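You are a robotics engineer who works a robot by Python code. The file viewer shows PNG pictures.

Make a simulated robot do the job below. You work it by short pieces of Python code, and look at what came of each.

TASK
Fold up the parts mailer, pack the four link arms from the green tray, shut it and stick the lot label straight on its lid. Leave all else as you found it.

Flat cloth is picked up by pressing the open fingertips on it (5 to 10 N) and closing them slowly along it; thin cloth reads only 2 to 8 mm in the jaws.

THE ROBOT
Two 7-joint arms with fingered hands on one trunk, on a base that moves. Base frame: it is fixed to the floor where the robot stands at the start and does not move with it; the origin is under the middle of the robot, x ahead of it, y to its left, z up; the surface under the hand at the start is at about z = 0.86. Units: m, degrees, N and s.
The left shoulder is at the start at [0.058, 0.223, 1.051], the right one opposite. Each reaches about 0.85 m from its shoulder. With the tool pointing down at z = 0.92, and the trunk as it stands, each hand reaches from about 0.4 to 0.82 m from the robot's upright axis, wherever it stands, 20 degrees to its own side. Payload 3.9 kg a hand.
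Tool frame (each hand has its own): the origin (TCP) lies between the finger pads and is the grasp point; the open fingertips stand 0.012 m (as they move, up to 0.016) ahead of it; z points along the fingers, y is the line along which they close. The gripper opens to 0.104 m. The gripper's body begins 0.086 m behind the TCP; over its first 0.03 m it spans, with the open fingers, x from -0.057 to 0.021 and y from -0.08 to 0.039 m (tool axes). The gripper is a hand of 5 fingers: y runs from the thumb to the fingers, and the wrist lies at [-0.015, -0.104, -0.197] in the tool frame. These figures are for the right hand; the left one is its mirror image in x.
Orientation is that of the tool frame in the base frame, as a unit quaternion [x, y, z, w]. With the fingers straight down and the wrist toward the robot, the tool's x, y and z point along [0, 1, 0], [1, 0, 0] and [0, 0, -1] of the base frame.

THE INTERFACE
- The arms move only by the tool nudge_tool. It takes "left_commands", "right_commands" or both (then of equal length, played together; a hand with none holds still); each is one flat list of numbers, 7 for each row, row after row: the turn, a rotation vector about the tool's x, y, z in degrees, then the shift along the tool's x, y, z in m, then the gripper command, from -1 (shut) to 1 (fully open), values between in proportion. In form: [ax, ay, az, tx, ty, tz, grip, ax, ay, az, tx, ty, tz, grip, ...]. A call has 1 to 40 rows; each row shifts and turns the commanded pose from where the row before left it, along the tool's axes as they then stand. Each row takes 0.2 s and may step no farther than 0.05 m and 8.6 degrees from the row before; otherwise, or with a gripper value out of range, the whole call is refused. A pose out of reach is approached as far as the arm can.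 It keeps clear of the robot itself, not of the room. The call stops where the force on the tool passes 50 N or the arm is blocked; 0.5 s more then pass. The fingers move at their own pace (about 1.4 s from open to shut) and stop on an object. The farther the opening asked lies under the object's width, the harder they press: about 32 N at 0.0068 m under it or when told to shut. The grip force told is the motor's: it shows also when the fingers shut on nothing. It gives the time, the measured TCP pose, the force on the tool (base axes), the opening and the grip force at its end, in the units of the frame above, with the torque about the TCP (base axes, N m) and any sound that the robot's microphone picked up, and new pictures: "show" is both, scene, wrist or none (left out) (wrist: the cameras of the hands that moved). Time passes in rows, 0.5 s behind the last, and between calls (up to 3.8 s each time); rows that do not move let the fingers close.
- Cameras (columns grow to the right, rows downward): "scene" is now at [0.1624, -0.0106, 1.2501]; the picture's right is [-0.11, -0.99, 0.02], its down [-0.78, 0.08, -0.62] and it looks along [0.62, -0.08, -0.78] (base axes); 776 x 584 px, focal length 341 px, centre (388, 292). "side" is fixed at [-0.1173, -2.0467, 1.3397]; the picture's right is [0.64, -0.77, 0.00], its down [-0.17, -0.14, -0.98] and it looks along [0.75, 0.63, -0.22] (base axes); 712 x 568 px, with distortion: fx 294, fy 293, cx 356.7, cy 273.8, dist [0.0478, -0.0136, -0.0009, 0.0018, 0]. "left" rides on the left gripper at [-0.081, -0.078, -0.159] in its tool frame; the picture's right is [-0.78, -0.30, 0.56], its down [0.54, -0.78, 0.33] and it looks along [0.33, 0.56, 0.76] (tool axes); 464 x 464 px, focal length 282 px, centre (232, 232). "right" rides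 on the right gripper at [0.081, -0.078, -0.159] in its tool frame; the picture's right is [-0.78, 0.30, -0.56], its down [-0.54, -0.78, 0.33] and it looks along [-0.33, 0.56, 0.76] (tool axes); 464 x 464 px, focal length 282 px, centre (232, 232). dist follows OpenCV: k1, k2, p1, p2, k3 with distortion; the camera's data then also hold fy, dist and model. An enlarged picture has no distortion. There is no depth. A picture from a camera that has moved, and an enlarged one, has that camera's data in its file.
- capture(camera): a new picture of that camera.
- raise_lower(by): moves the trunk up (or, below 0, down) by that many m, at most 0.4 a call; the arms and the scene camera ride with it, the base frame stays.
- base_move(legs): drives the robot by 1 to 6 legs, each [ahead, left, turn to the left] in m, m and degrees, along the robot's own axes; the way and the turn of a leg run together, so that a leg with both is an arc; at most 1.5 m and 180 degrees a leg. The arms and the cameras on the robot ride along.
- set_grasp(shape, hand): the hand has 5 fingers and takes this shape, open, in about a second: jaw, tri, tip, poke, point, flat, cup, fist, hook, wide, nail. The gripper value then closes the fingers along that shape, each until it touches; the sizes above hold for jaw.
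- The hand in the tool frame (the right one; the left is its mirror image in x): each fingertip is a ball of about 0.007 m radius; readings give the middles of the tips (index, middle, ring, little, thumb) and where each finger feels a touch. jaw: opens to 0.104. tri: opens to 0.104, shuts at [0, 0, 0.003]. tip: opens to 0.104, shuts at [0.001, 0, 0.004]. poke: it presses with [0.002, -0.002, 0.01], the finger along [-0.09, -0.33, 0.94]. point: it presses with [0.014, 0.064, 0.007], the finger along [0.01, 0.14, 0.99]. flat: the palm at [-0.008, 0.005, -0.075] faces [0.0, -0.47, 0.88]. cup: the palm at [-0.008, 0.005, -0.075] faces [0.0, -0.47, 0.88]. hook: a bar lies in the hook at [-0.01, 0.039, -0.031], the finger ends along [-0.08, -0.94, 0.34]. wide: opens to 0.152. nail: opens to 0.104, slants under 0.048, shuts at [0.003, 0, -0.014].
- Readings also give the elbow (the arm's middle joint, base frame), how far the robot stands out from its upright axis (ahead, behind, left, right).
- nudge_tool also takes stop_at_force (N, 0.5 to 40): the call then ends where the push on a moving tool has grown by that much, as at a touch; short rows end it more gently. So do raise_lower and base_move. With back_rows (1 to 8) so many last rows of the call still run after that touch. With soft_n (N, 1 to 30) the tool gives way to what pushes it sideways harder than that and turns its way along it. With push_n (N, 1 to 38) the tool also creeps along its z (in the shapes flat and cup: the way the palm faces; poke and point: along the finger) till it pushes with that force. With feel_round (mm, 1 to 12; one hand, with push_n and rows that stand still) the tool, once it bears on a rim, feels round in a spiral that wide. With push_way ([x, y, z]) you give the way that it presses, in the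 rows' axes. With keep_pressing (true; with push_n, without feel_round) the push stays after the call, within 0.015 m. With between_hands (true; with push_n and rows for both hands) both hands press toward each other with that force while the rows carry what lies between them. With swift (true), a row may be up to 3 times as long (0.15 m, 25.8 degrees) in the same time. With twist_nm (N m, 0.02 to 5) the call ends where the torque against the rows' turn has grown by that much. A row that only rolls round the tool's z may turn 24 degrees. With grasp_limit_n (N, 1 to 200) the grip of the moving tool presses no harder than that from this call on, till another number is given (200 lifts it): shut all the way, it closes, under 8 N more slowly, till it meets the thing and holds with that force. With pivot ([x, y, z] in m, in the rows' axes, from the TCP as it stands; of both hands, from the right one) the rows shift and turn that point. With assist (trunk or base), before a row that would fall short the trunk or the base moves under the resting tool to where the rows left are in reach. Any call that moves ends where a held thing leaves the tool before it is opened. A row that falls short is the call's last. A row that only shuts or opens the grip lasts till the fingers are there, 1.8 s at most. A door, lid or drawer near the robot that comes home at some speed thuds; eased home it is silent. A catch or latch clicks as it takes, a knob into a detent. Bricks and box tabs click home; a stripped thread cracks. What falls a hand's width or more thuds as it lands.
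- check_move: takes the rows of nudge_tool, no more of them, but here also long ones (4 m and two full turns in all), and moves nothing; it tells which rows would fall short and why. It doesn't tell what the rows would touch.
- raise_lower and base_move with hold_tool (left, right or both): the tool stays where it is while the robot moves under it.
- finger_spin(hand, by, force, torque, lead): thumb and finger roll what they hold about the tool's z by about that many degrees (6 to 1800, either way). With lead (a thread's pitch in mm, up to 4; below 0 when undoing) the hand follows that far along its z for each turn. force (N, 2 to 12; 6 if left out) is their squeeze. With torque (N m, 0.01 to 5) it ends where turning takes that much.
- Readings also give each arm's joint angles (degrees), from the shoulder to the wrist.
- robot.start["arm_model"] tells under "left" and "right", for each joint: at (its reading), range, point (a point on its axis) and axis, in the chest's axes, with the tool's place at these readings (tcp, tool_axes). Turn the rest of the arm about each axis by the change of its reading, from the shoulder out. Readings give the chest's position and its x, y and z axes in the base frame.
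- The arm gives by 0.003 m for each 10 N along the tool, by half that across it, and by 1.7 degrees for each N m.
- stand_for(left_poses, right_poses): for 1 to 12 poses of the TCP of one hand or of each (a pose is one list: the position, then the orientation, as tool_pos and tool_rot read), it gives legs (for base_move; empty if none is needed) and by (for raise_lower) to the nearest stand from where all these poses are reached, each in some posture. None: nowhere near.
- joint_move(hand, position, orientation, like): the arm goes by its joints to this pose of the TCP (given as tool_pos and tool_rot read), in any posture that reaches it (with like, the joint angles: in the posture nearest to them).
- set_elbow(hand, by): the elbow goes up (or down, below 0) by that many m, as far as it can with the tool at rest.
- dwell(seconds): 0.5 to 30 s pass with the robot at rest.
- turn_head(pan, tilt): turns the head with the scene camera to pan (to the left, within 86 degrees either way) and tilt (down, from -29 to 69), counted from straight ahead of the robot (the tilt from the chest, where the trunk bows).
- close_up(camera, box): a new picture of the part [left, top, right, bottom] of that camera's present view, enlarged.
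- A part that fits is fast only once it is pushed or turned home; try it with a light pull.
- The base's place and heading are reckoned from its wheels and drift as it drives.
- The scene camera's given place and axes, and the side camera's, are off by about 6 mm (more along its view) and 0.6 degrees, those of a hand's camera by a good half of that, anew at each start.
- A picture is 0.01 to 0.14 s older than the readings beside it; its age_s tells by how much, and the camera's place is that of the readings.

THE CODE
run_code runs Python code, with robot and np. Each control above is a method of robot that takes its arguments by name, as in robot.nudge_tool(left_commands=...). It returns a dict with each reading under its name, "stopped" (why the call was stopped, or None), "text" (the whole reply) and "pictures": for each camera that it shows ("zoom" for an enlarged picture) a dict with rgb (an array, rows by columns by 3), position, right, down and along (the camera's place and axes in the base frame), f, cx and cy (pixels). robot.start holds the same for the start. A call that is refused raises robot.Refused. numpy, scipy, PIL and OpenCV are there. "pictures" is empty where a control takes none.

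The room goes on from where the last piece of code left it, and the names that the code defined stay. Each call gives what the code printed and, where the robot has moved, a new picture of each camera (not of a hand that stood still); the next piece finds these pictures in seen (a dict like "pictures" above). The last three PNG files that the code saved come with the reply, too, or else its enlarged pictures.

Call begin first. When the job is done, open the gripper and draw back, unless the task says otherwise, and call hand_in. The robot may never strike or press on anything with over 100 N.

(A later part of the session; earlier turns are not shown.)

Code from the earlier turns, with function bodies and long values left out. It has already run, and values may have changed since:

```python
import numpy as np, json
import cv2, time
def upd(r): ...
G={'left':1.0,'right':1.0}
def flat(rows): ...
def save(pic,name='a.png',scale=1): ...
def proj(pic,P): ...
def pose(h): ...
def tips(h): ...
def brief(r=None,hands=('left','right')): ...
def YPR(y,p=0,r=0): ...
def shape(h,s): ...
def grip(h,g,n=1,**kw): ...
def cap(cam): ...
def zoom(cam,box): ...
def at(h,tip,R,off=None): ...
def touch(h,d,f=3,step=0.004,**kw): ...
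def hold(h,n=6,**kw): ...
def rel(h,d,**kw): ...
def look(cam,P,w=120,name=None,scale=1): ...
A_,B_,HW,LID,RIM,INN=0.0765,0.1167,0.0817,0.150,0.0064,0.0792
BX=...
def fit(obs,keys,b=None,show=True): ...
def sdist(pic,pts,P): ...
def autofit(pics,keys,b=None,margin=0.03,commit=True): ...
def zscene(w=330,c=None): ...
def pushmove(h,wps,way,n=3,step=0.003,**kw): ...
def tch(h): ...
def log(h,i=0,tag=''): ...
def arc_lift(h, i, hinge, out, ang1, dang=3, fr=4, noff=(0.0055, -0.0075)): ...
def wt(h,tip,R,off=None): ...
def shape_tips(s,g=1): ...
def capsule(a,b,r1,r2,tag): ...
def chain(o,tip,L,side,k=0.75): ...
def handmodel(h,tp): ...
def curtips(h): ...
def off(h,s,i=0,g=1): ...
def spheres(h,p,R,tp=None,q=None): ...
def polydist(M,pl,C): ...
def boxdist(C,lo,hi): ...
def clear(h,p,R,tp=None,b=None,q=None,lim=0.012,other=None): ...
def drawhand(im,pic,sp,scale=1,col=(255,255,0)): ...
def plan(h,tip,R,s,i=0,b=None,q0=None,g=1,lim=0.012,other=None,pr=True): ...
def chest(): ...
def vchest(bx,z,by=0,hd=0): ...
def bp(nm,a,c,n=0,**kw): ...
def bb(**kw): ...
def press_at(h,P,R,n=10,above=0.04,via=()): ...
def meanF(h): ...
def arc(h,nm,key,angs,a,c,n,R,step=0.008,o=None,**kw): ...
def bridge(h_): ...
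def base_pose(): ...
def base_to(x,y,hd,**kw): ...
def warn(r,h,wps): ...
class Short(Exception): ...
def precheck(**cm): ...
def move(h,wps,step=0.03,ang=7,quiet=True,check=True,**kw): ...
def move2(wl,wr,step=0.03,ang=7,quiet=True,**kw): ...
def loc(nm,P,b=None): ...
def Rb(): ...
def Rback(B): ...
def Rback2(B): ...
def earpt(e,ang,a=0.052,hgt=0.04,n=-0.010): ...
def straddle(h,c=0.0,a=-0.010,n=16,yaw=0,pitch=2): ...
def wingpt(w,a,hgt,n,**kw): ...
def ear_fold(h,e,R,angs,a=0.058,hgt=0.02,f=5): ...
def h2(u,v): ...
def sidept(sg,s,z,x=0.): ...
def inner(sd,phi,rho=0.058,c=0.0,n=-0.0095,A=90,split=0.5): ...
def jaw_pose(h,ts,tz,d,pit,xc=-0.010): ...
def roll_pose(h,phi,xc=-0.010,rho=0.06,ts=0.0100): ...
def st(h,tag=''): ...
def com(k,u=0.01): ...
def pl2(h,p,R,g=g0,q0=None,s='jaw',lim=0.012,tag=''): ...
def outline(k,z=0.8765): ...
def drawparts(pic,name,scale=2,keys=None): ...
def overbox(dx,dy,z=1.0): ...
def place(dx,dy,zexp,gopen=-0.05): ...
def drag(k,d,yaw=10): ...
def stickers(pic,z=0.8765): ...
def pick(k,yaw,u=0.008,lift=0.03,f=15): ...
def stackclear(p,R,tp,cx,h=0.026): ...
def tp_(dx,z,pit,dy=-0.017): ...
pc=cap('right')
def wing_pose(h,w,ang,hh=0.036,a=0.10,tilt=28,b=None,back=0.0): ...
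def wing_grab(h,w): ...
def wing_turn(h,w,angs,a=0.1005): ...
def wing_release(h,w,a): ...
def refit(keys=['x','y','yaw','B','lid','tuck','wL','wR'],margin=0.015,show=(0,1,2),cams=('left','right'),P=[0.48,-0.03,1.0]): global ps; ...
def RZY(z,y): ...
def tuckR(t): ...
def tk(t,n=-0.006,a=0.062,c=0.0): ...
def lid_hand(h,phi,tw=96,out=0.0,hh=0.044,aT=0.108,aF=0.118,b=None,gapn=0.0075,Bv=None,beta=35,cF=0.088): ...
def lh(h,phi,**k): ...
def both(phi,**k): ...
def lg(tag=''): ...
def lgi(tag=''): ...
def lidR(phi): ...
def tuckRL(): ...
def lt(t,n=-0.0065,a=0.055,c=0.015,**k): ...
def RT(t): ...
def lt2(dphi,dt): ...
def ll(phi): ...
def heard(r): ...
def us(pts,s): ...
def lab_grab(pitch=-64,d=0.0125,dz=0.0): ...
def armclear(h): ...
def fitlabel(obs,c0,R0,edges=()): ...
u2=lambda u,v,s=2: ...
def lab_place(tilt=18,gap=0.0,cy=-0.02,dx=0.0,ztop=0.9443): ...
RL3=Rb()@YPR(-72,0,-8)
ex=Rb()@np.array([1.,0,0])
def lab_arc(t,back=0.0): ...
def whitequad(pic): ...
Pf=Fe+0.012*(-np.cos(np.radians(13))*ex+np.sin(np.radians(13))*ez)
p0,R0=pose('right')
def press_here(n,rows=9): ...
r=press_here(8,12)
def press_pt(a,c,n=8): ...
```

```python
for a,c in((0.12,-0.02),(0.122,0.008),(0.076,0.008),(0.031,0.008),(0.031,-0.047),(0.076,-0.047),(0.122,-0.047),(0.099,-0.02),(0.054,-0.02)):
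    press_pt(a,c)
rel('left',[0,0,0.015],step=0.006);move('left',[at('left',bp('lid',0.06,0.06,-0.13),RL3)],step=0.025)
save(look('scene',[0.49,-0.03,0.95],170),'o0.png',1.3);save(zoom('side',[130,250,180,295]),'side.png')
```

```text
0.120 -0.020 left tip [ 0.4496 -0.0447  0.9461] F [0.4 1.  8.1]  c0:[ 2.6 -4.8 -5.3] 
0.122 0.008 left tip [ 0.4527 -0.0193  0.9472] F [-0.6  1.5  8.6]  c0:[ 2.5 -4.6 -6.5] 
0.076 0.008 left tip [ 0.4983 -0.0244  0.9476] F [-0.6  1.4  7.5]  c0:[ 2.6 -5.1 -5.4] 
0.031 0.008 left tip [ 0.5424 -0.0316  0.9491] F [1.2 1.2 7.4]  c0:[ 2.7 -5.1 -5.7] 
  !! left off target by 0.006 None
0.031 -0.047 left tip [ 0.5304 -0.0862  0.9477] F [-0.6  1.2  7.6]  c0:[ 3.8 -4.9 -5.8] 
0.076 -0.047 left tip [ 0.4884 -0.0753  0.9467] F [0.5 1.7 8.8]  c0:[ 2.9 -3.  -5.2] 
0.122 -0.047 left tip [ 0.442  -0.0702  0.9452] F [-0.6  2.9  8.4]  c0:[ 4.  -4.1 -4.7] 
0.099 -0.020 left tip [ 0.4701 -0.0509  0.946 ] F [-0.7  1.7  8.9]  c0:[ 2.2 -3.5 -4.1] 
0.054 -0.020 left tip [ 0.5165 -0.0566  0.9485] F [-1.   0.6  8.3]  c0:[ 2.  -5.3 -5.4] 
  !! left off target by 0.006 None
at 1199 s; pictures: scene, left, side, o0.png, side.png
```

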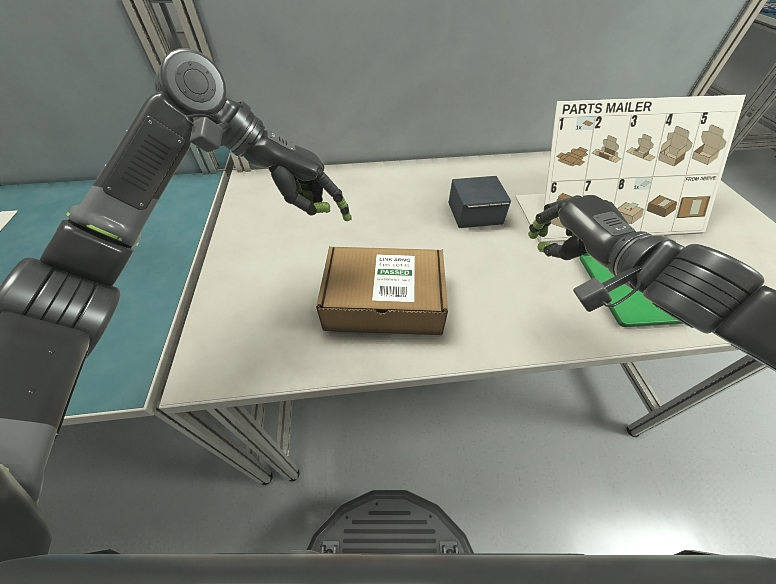

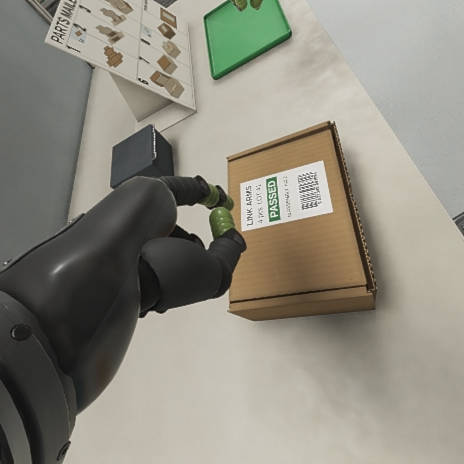

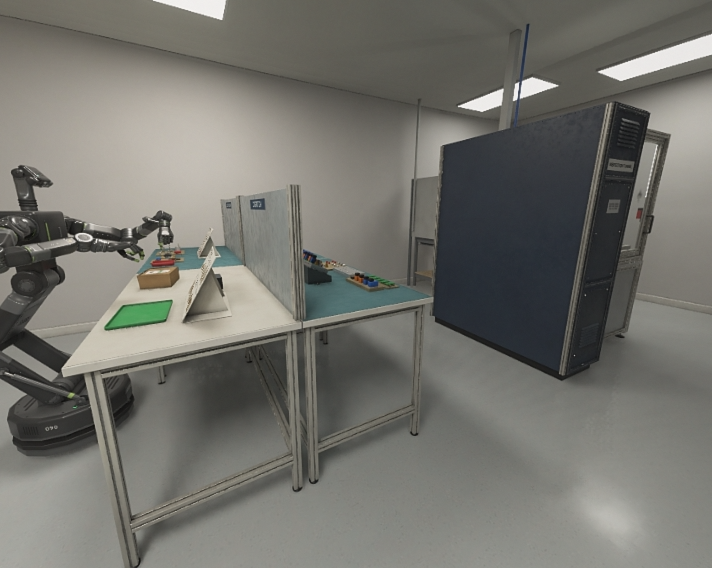

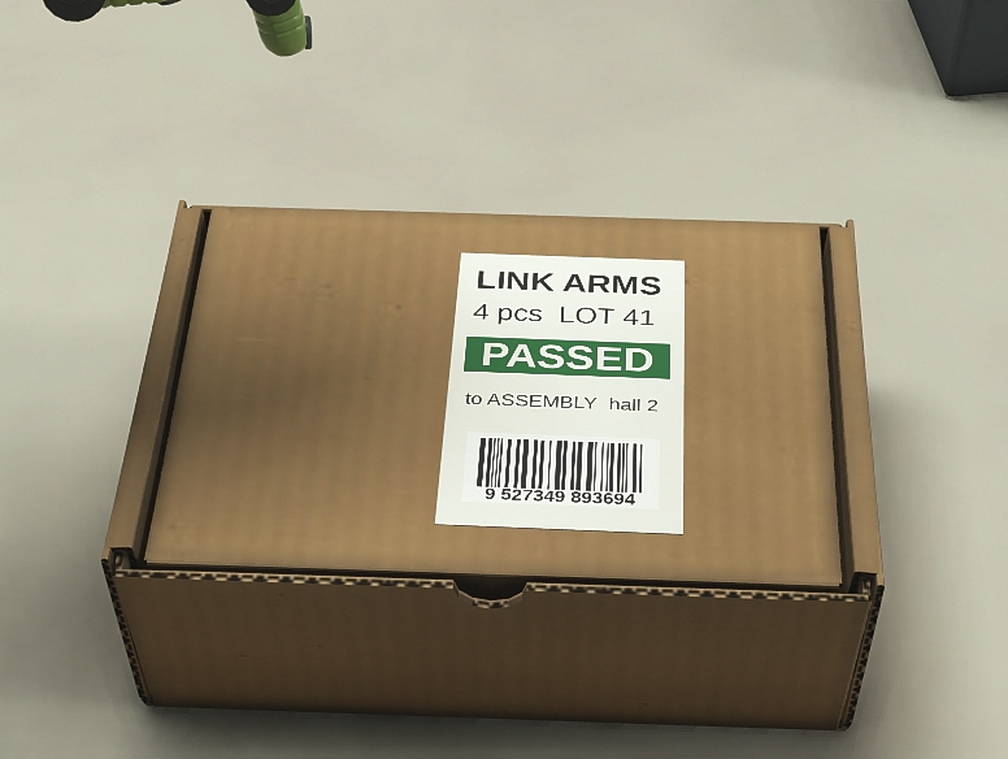

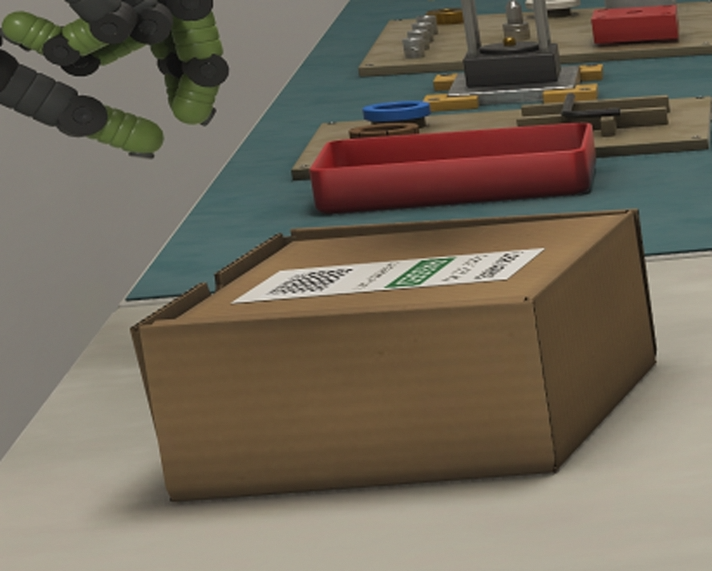

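```python
Hm=cv2.getPerspectiveTransform(np.float32([(211,207),(820,225),(839,584),(146,561)]),np.float32([(0.075,0.1055),(0.075,-0.1055),(-0.075,-0.1055),(-0.075,0.1055)]))
Q=cv2.perspectiveTransform(np.float32([[(462,252),(685,261),(683,534),(435,524)]]),Hm)[0];print(Q.round(4),Q.mean(0))
print('angle',[np.degrees(np.arctan2(*(Q[i]-Q[j])[::-1])).round(2) for i,j in((0,3),(1,2))])
b=fit([(look('scene',[0.49,-0.03,0.95],170),'lid',k,u2(*uv,1.3)) for k,uv in(((0,0.1055),(211,207)),((0,-0.1055),(820,225)),((LID,-0.1055),(839,584)),((LID,0.1055),(146,561)))],['x','y','yaw']);BX.update(b)
BX['F']=86
Pf=bp('F',0.068,0.03,-0.0075);print(Pf)
for R in(Rb()@YPR(30,-40),Rb()@YPR(40,-35,5)): plan('right',Pf,R,'point',lim=0.02)
```

```text
[[ 0.0573  0.0171]
 [ 0.0562 -0.0589]
 [-0.0582 -0.0583]
 [-0.0575  0.0184]] [-0.0006 -0.0204]
angle [np.float32(-0.62), np.float32(-0.34)]
{'x': 0.4953, 'y': -0.0302, 'yaw': -9.3} err mm 0.6
[ 0.4029 -0.0454  0.9293]
right [ 0.403 -0.045  0.929] [ 20.7 -40.   -0. ] [ -3  33 -42 126 -27 -32  49]  {'F': 'i3:-2 i2:6', 'lid': 'i3:9 i2:15', 'tuck': 'i3:6 i2:14'}
right [ 0.403 -0.045  0.929] [ 30.7 -35.    5. ] [ 11  46 -49 124   2 -25  42]  {'F': 'i3:-2 i2:3 l1:10', 'eFR': 'l1:11 l2:11 r1:19', 'lid': 'i3:9 i2:12', 'tuck': 'i3:6 i2:11', 'sR': 'l1:14 l2:14', 'iR': 'l1:19 l2:20'}
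at 1199 s; pictures: 1909_zoom.png, 1911_zoom.png, 1913_zoom.png
```

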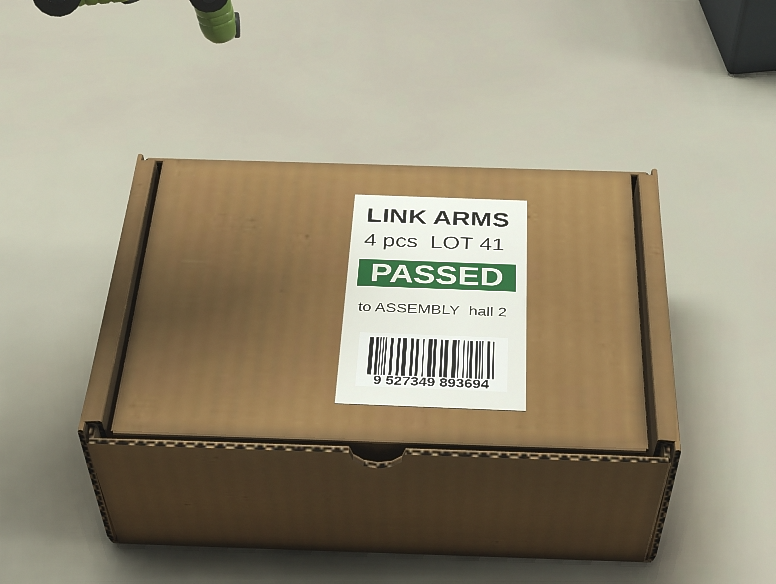

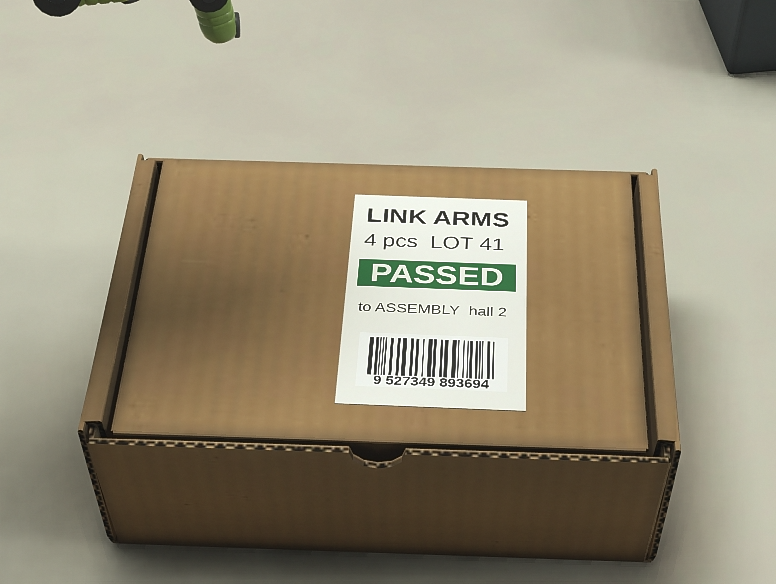

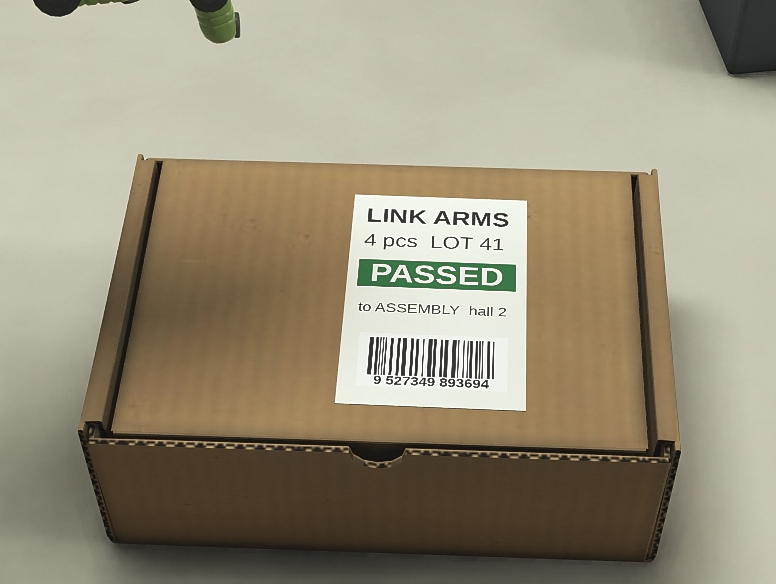

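```python
shape('right','point')
press_at('left',bp('lid',0.05,-0.01,-0.001),RL3,n=10)
Rf=Rb()@YPR(30,-42);exb=Rb()@np.array([1.,0,0])
move('right',[at('right',(0.39,-0.16,1.01),Rf),at('right',Pf-exb*0.03+[0,0,0.03],Rf),at('right',Pf-exb*0.012,Rf)],step=0.02)
r=touch('right',exb*0.021,4,step=0.002);log('right',0,'push');heard(r);print(loc('base',tips('right')[0]))
save(zoom('side',[130,250,180,295]),'side0.png')
rel('right',-exb*0.02,step=0.003);rel('right',-exb*0.01+np.array([0,-0.06,0.06]),step=0.02)
rel('left',[0,0,0.015],step=0.004);rel('left',[0,0.06,0.08],step=0.02)
save(look('scene',[0.49,-0.03,0.95],170),'o0.png',1.3);save(zoom('side',[130,250,180,295]),'side.png')
```

```text
hold left tip [ 0.519  -0.0456  0.9492] F [0.6 2.4 8.6]  c0:[ 2.6 -4.9 -5.3] 
push right tip [ 0.4061 -0.0474  0.9275] F [-2.9 -0.1  1.1]  c0:[8.3 1.3 0.7] stopped in row 10 (right hand): the force on the tool change
[-0.0853 -0.0314  0.0655]
  !! left off target by 0.006 None
at 1218 s; pictures: scene, right, left, side, side0.png, o0.png, side.png
```

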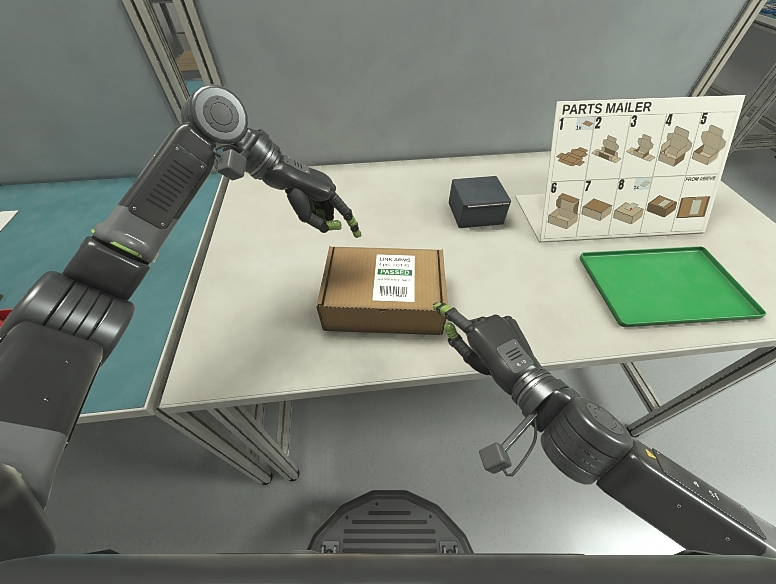

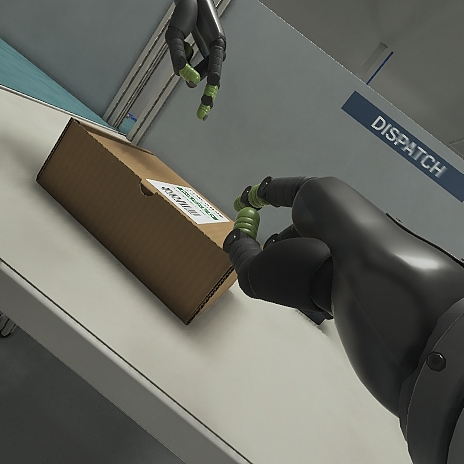

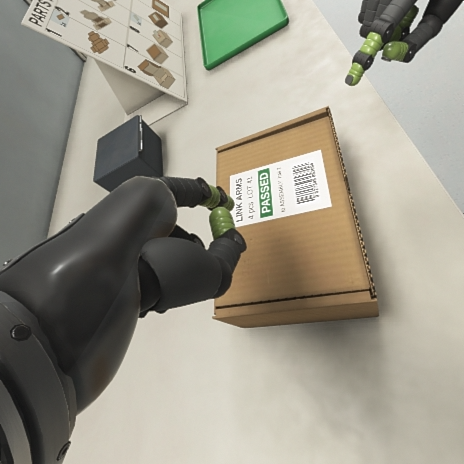

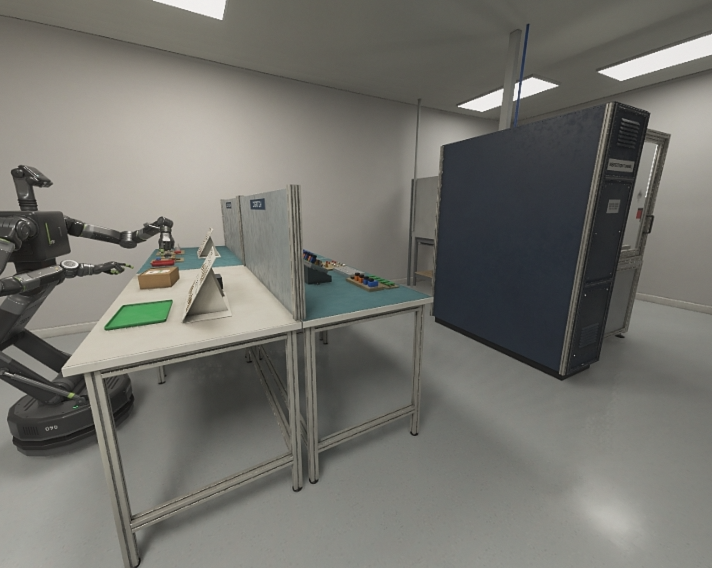

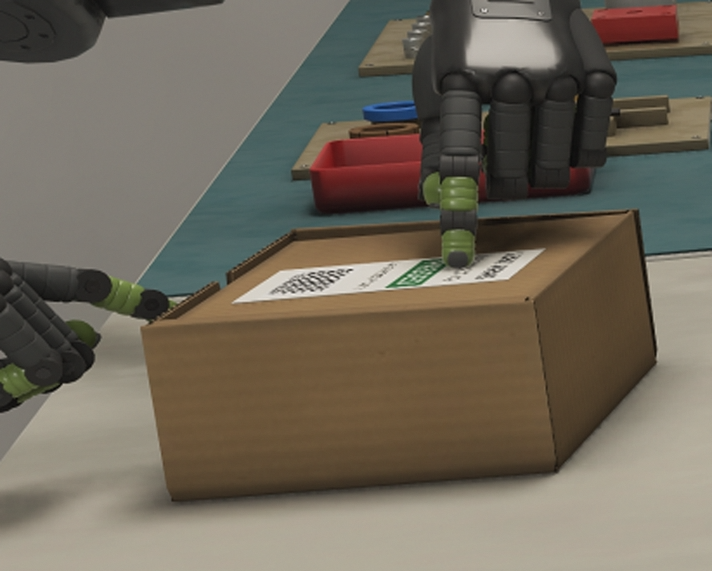

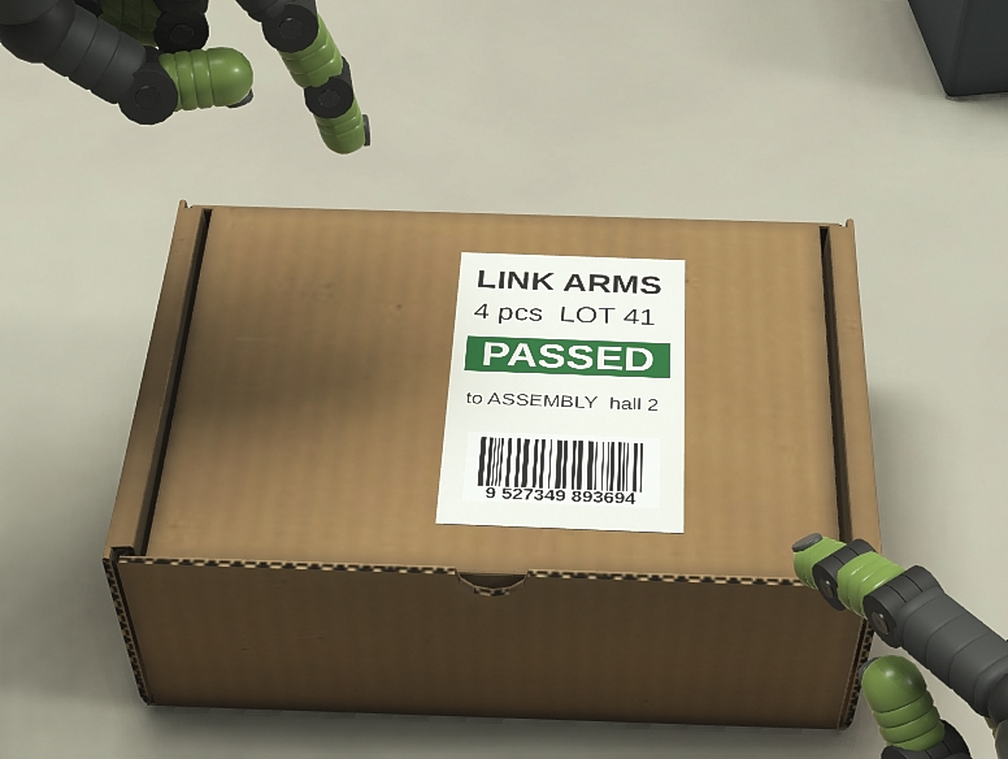

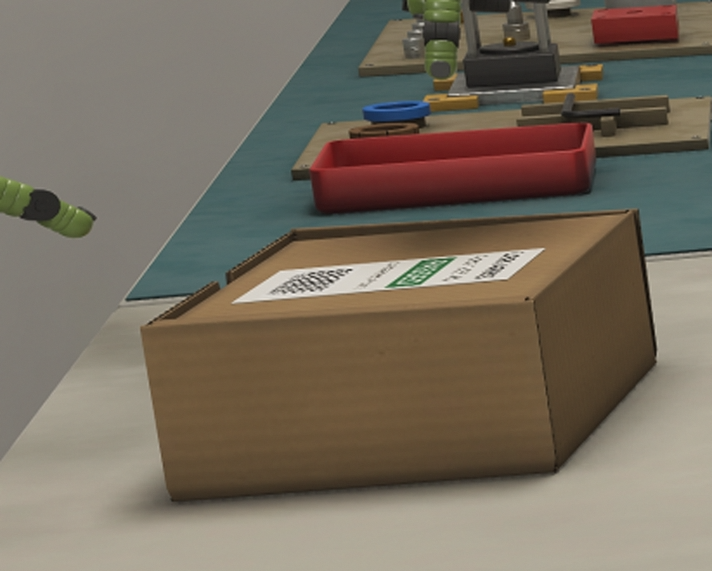

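```python
move('right',[((0.36,-0.28,1.07),YPR(15,-25))],step=0.03)
move('left',[((0.42,0.22,1.09),YPR(-30,-5))],step=0.03)
shape('left','jaw');shape('right','jaw')
upd(robot.base_move(legs=[[-0.2,0,0]]));upd(robot.turn_head(pan=-15,tilt=35))
r=upd(robot.dwell(seconds=10));heard(r);brief()
save(look('scene',[0.49,-0.03,0.92],130),'o0.png',1.3);save(zoom('side',[95,240,240,335]),'side.png',1.3)
pc=cap('scene')
for nm,P in(('holder',[0.7066,-0.245,0.933]),('tray FL',[0.375,-0.488,0.875])): print(nm,proj(pc,np.array(P)).round())
```

```text
Traceback (most recent call last):
  File "code169", line 1, in <module>
    move('right',[((0.36,-0.28,1.07),YPR(15,-25))],step=0.03)
    ~~~~^^^^^^^^^^^^^^^^^^^^^^^^^^^^^^^^^^^^^^^^^^^^^^^^^^^^^
  File "code42", line 11, in move
    try: precheck(**{h+'_commands':rows[i:i+40]})
         ~~~~~~~~^^^^^^^^^^^^^^^^^^^^^^^^^^^^^^^^
  File "code42", line 6, in precheck
    if 'would fall short' in t: raise Short([l for l in t.split('\n') if 'short' in l])
                                ^^^^^^^^^^^^^^^^^^^^^^^^^^^^^^^^^^^^^^^^^^^^^^^^^^^^^^^
Short: ['right hand would fall short: row 4 (row 4: joint 4 at its end (1 is at the shoulder); short by 0.028 m and 3.0 degrees; another posture of the arm reaches the last pose; with assist the robot looks for a place from which the rows are in reach)']
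at 1218 s; pictures: scene, side
```

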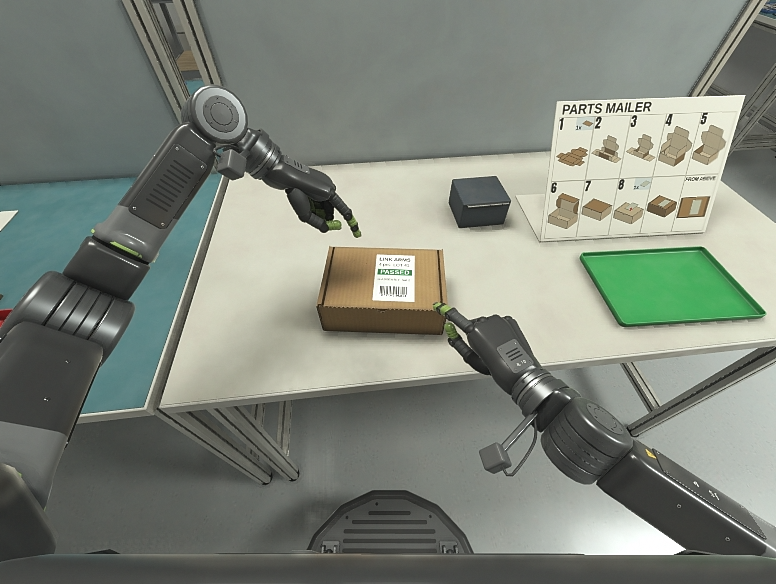

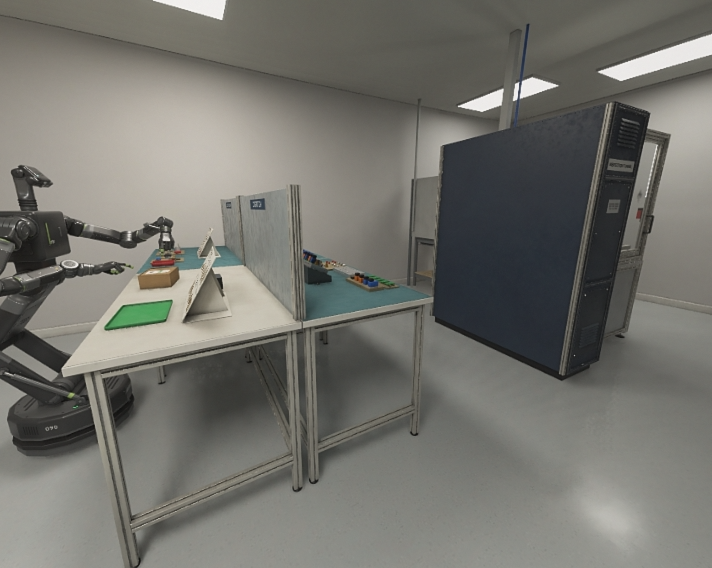

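```python
move('right',[((0.37,-0.24,1.02),YPR(18,-35)),((0.45,-0.33,1.07),YPR(15,-25))],step=0.03)
move('left',[((0.45,0.22,1.09),YPR(-30,-5))],step=0.03)
shape('left','jaw');shape('right','jaw')
upd(robot.base_move(legs=[[-0.22,0,0]]));upd(robot.turn_head(pan=-12,tilt=35))
r=upd(robot.dwell(seconds=10));heard(r);brief()
save(look('scene',[0.49,-0.03,0.92],130),'o0.png',1.3);save(zoom('side',[95,240,240,335]),'side.png',1.3)
```

```text
t 1239.0 stopped: None
  left p [0.234  0.2463 1.0908] ypr [-30.4  -5.2   0. ] F [ 0.3 -1.  -0.2] T [-0.   -0.02  0.01] w 0.0995 ff 0.1 J [ 49  63 -28 125  69 -81  24]
  right p [ 0.2318 -0.3032  1.0711] ypr [ 14.9 -24.9  -0.1] F [ 0.   0.8 -0.3] T [-0.02 -0.02  0.01] w 0.1033 ff 0.0 J [ 39  75 -35 119  60 -40  24]
at 1239 s; pictures: scene, right, left, side, o0.png, side.png
```

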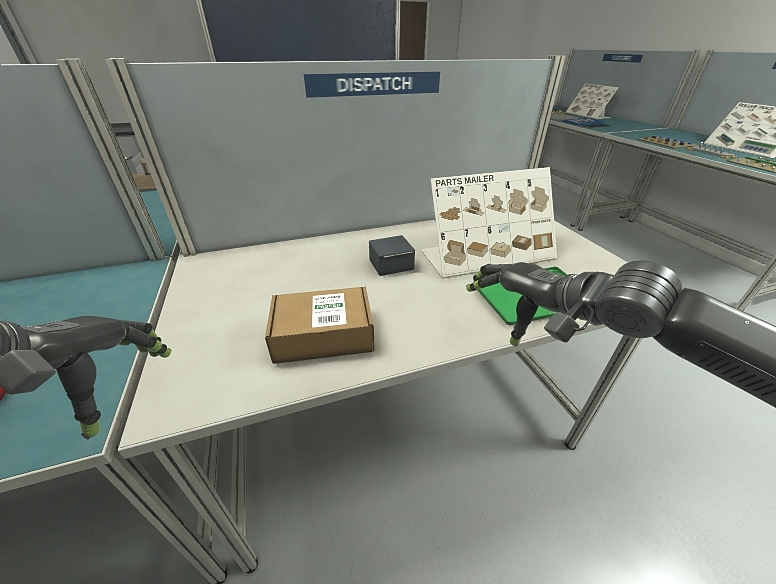

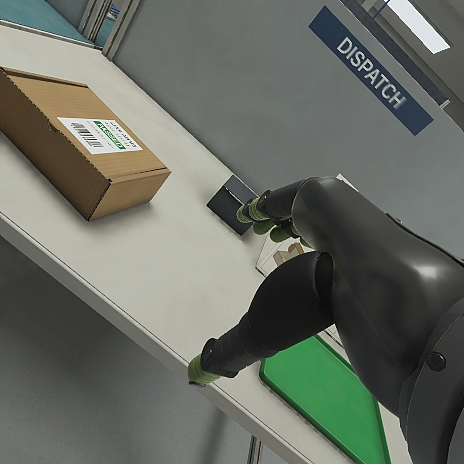

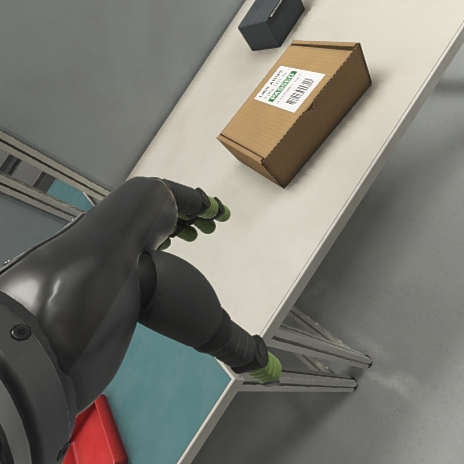

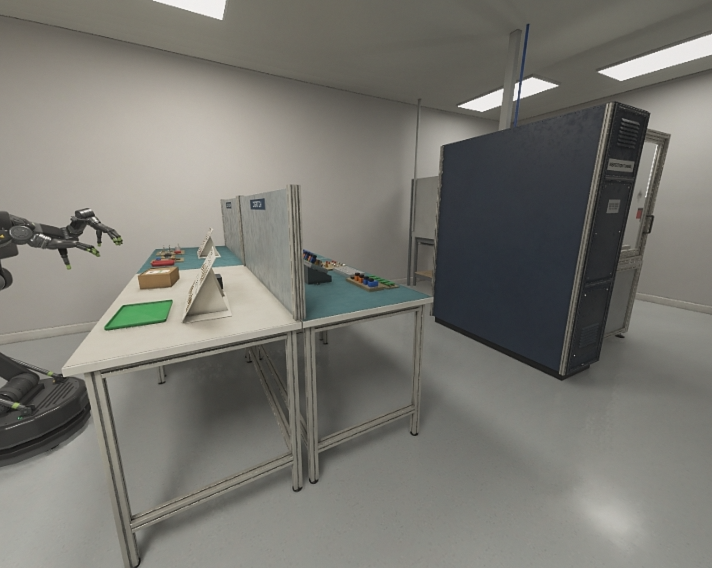

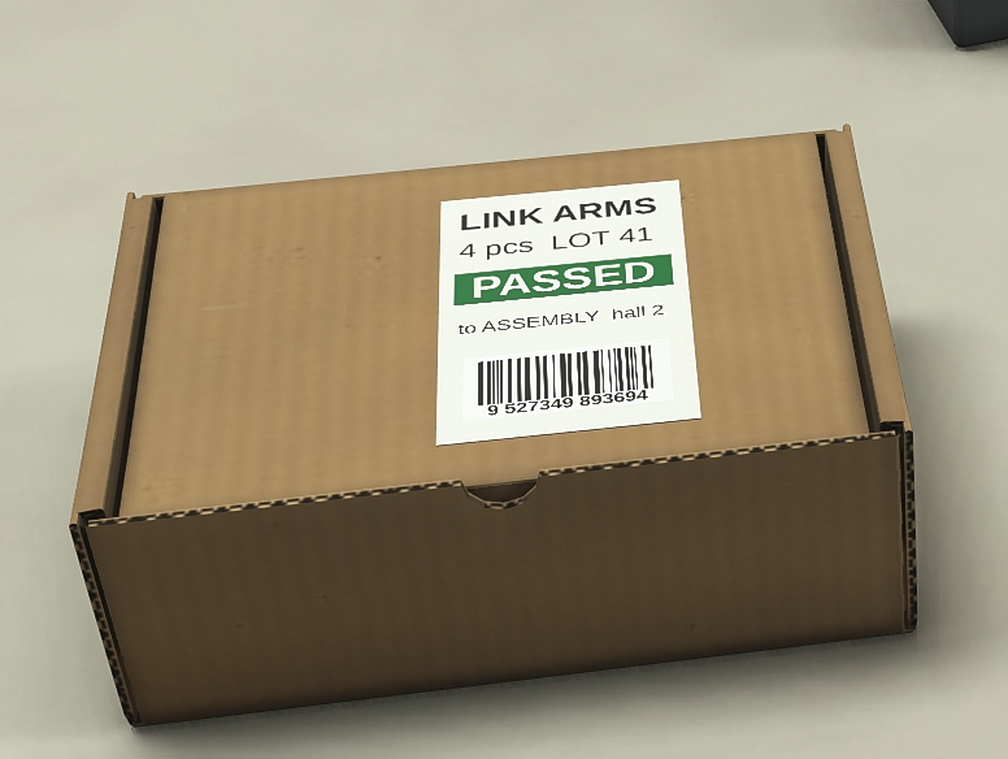

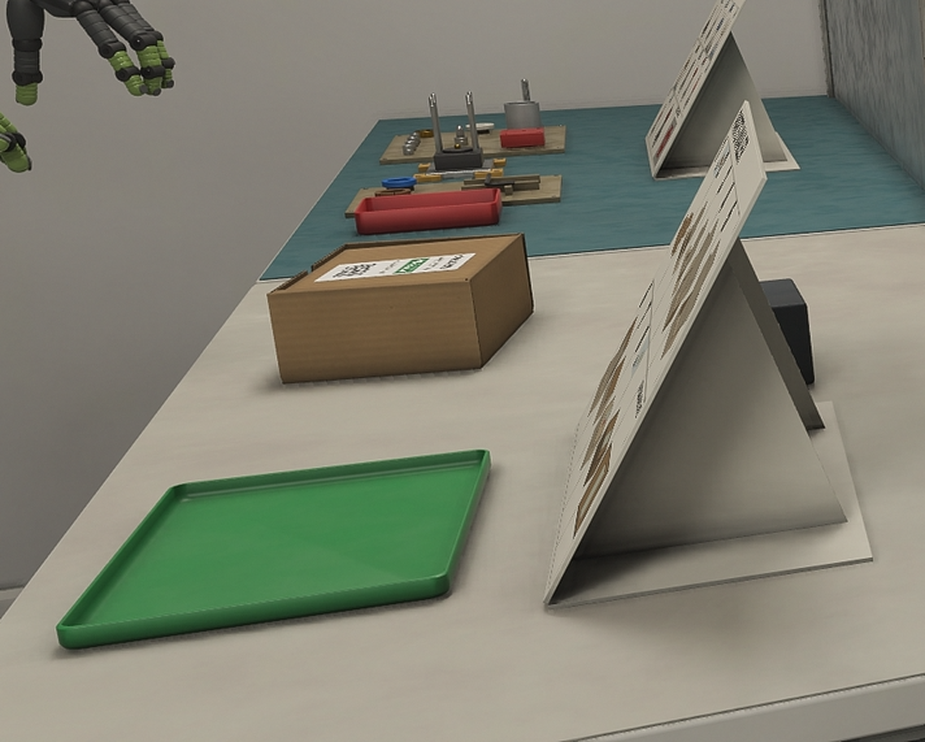

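Request:
hand_in()

```text
Handed in.
```

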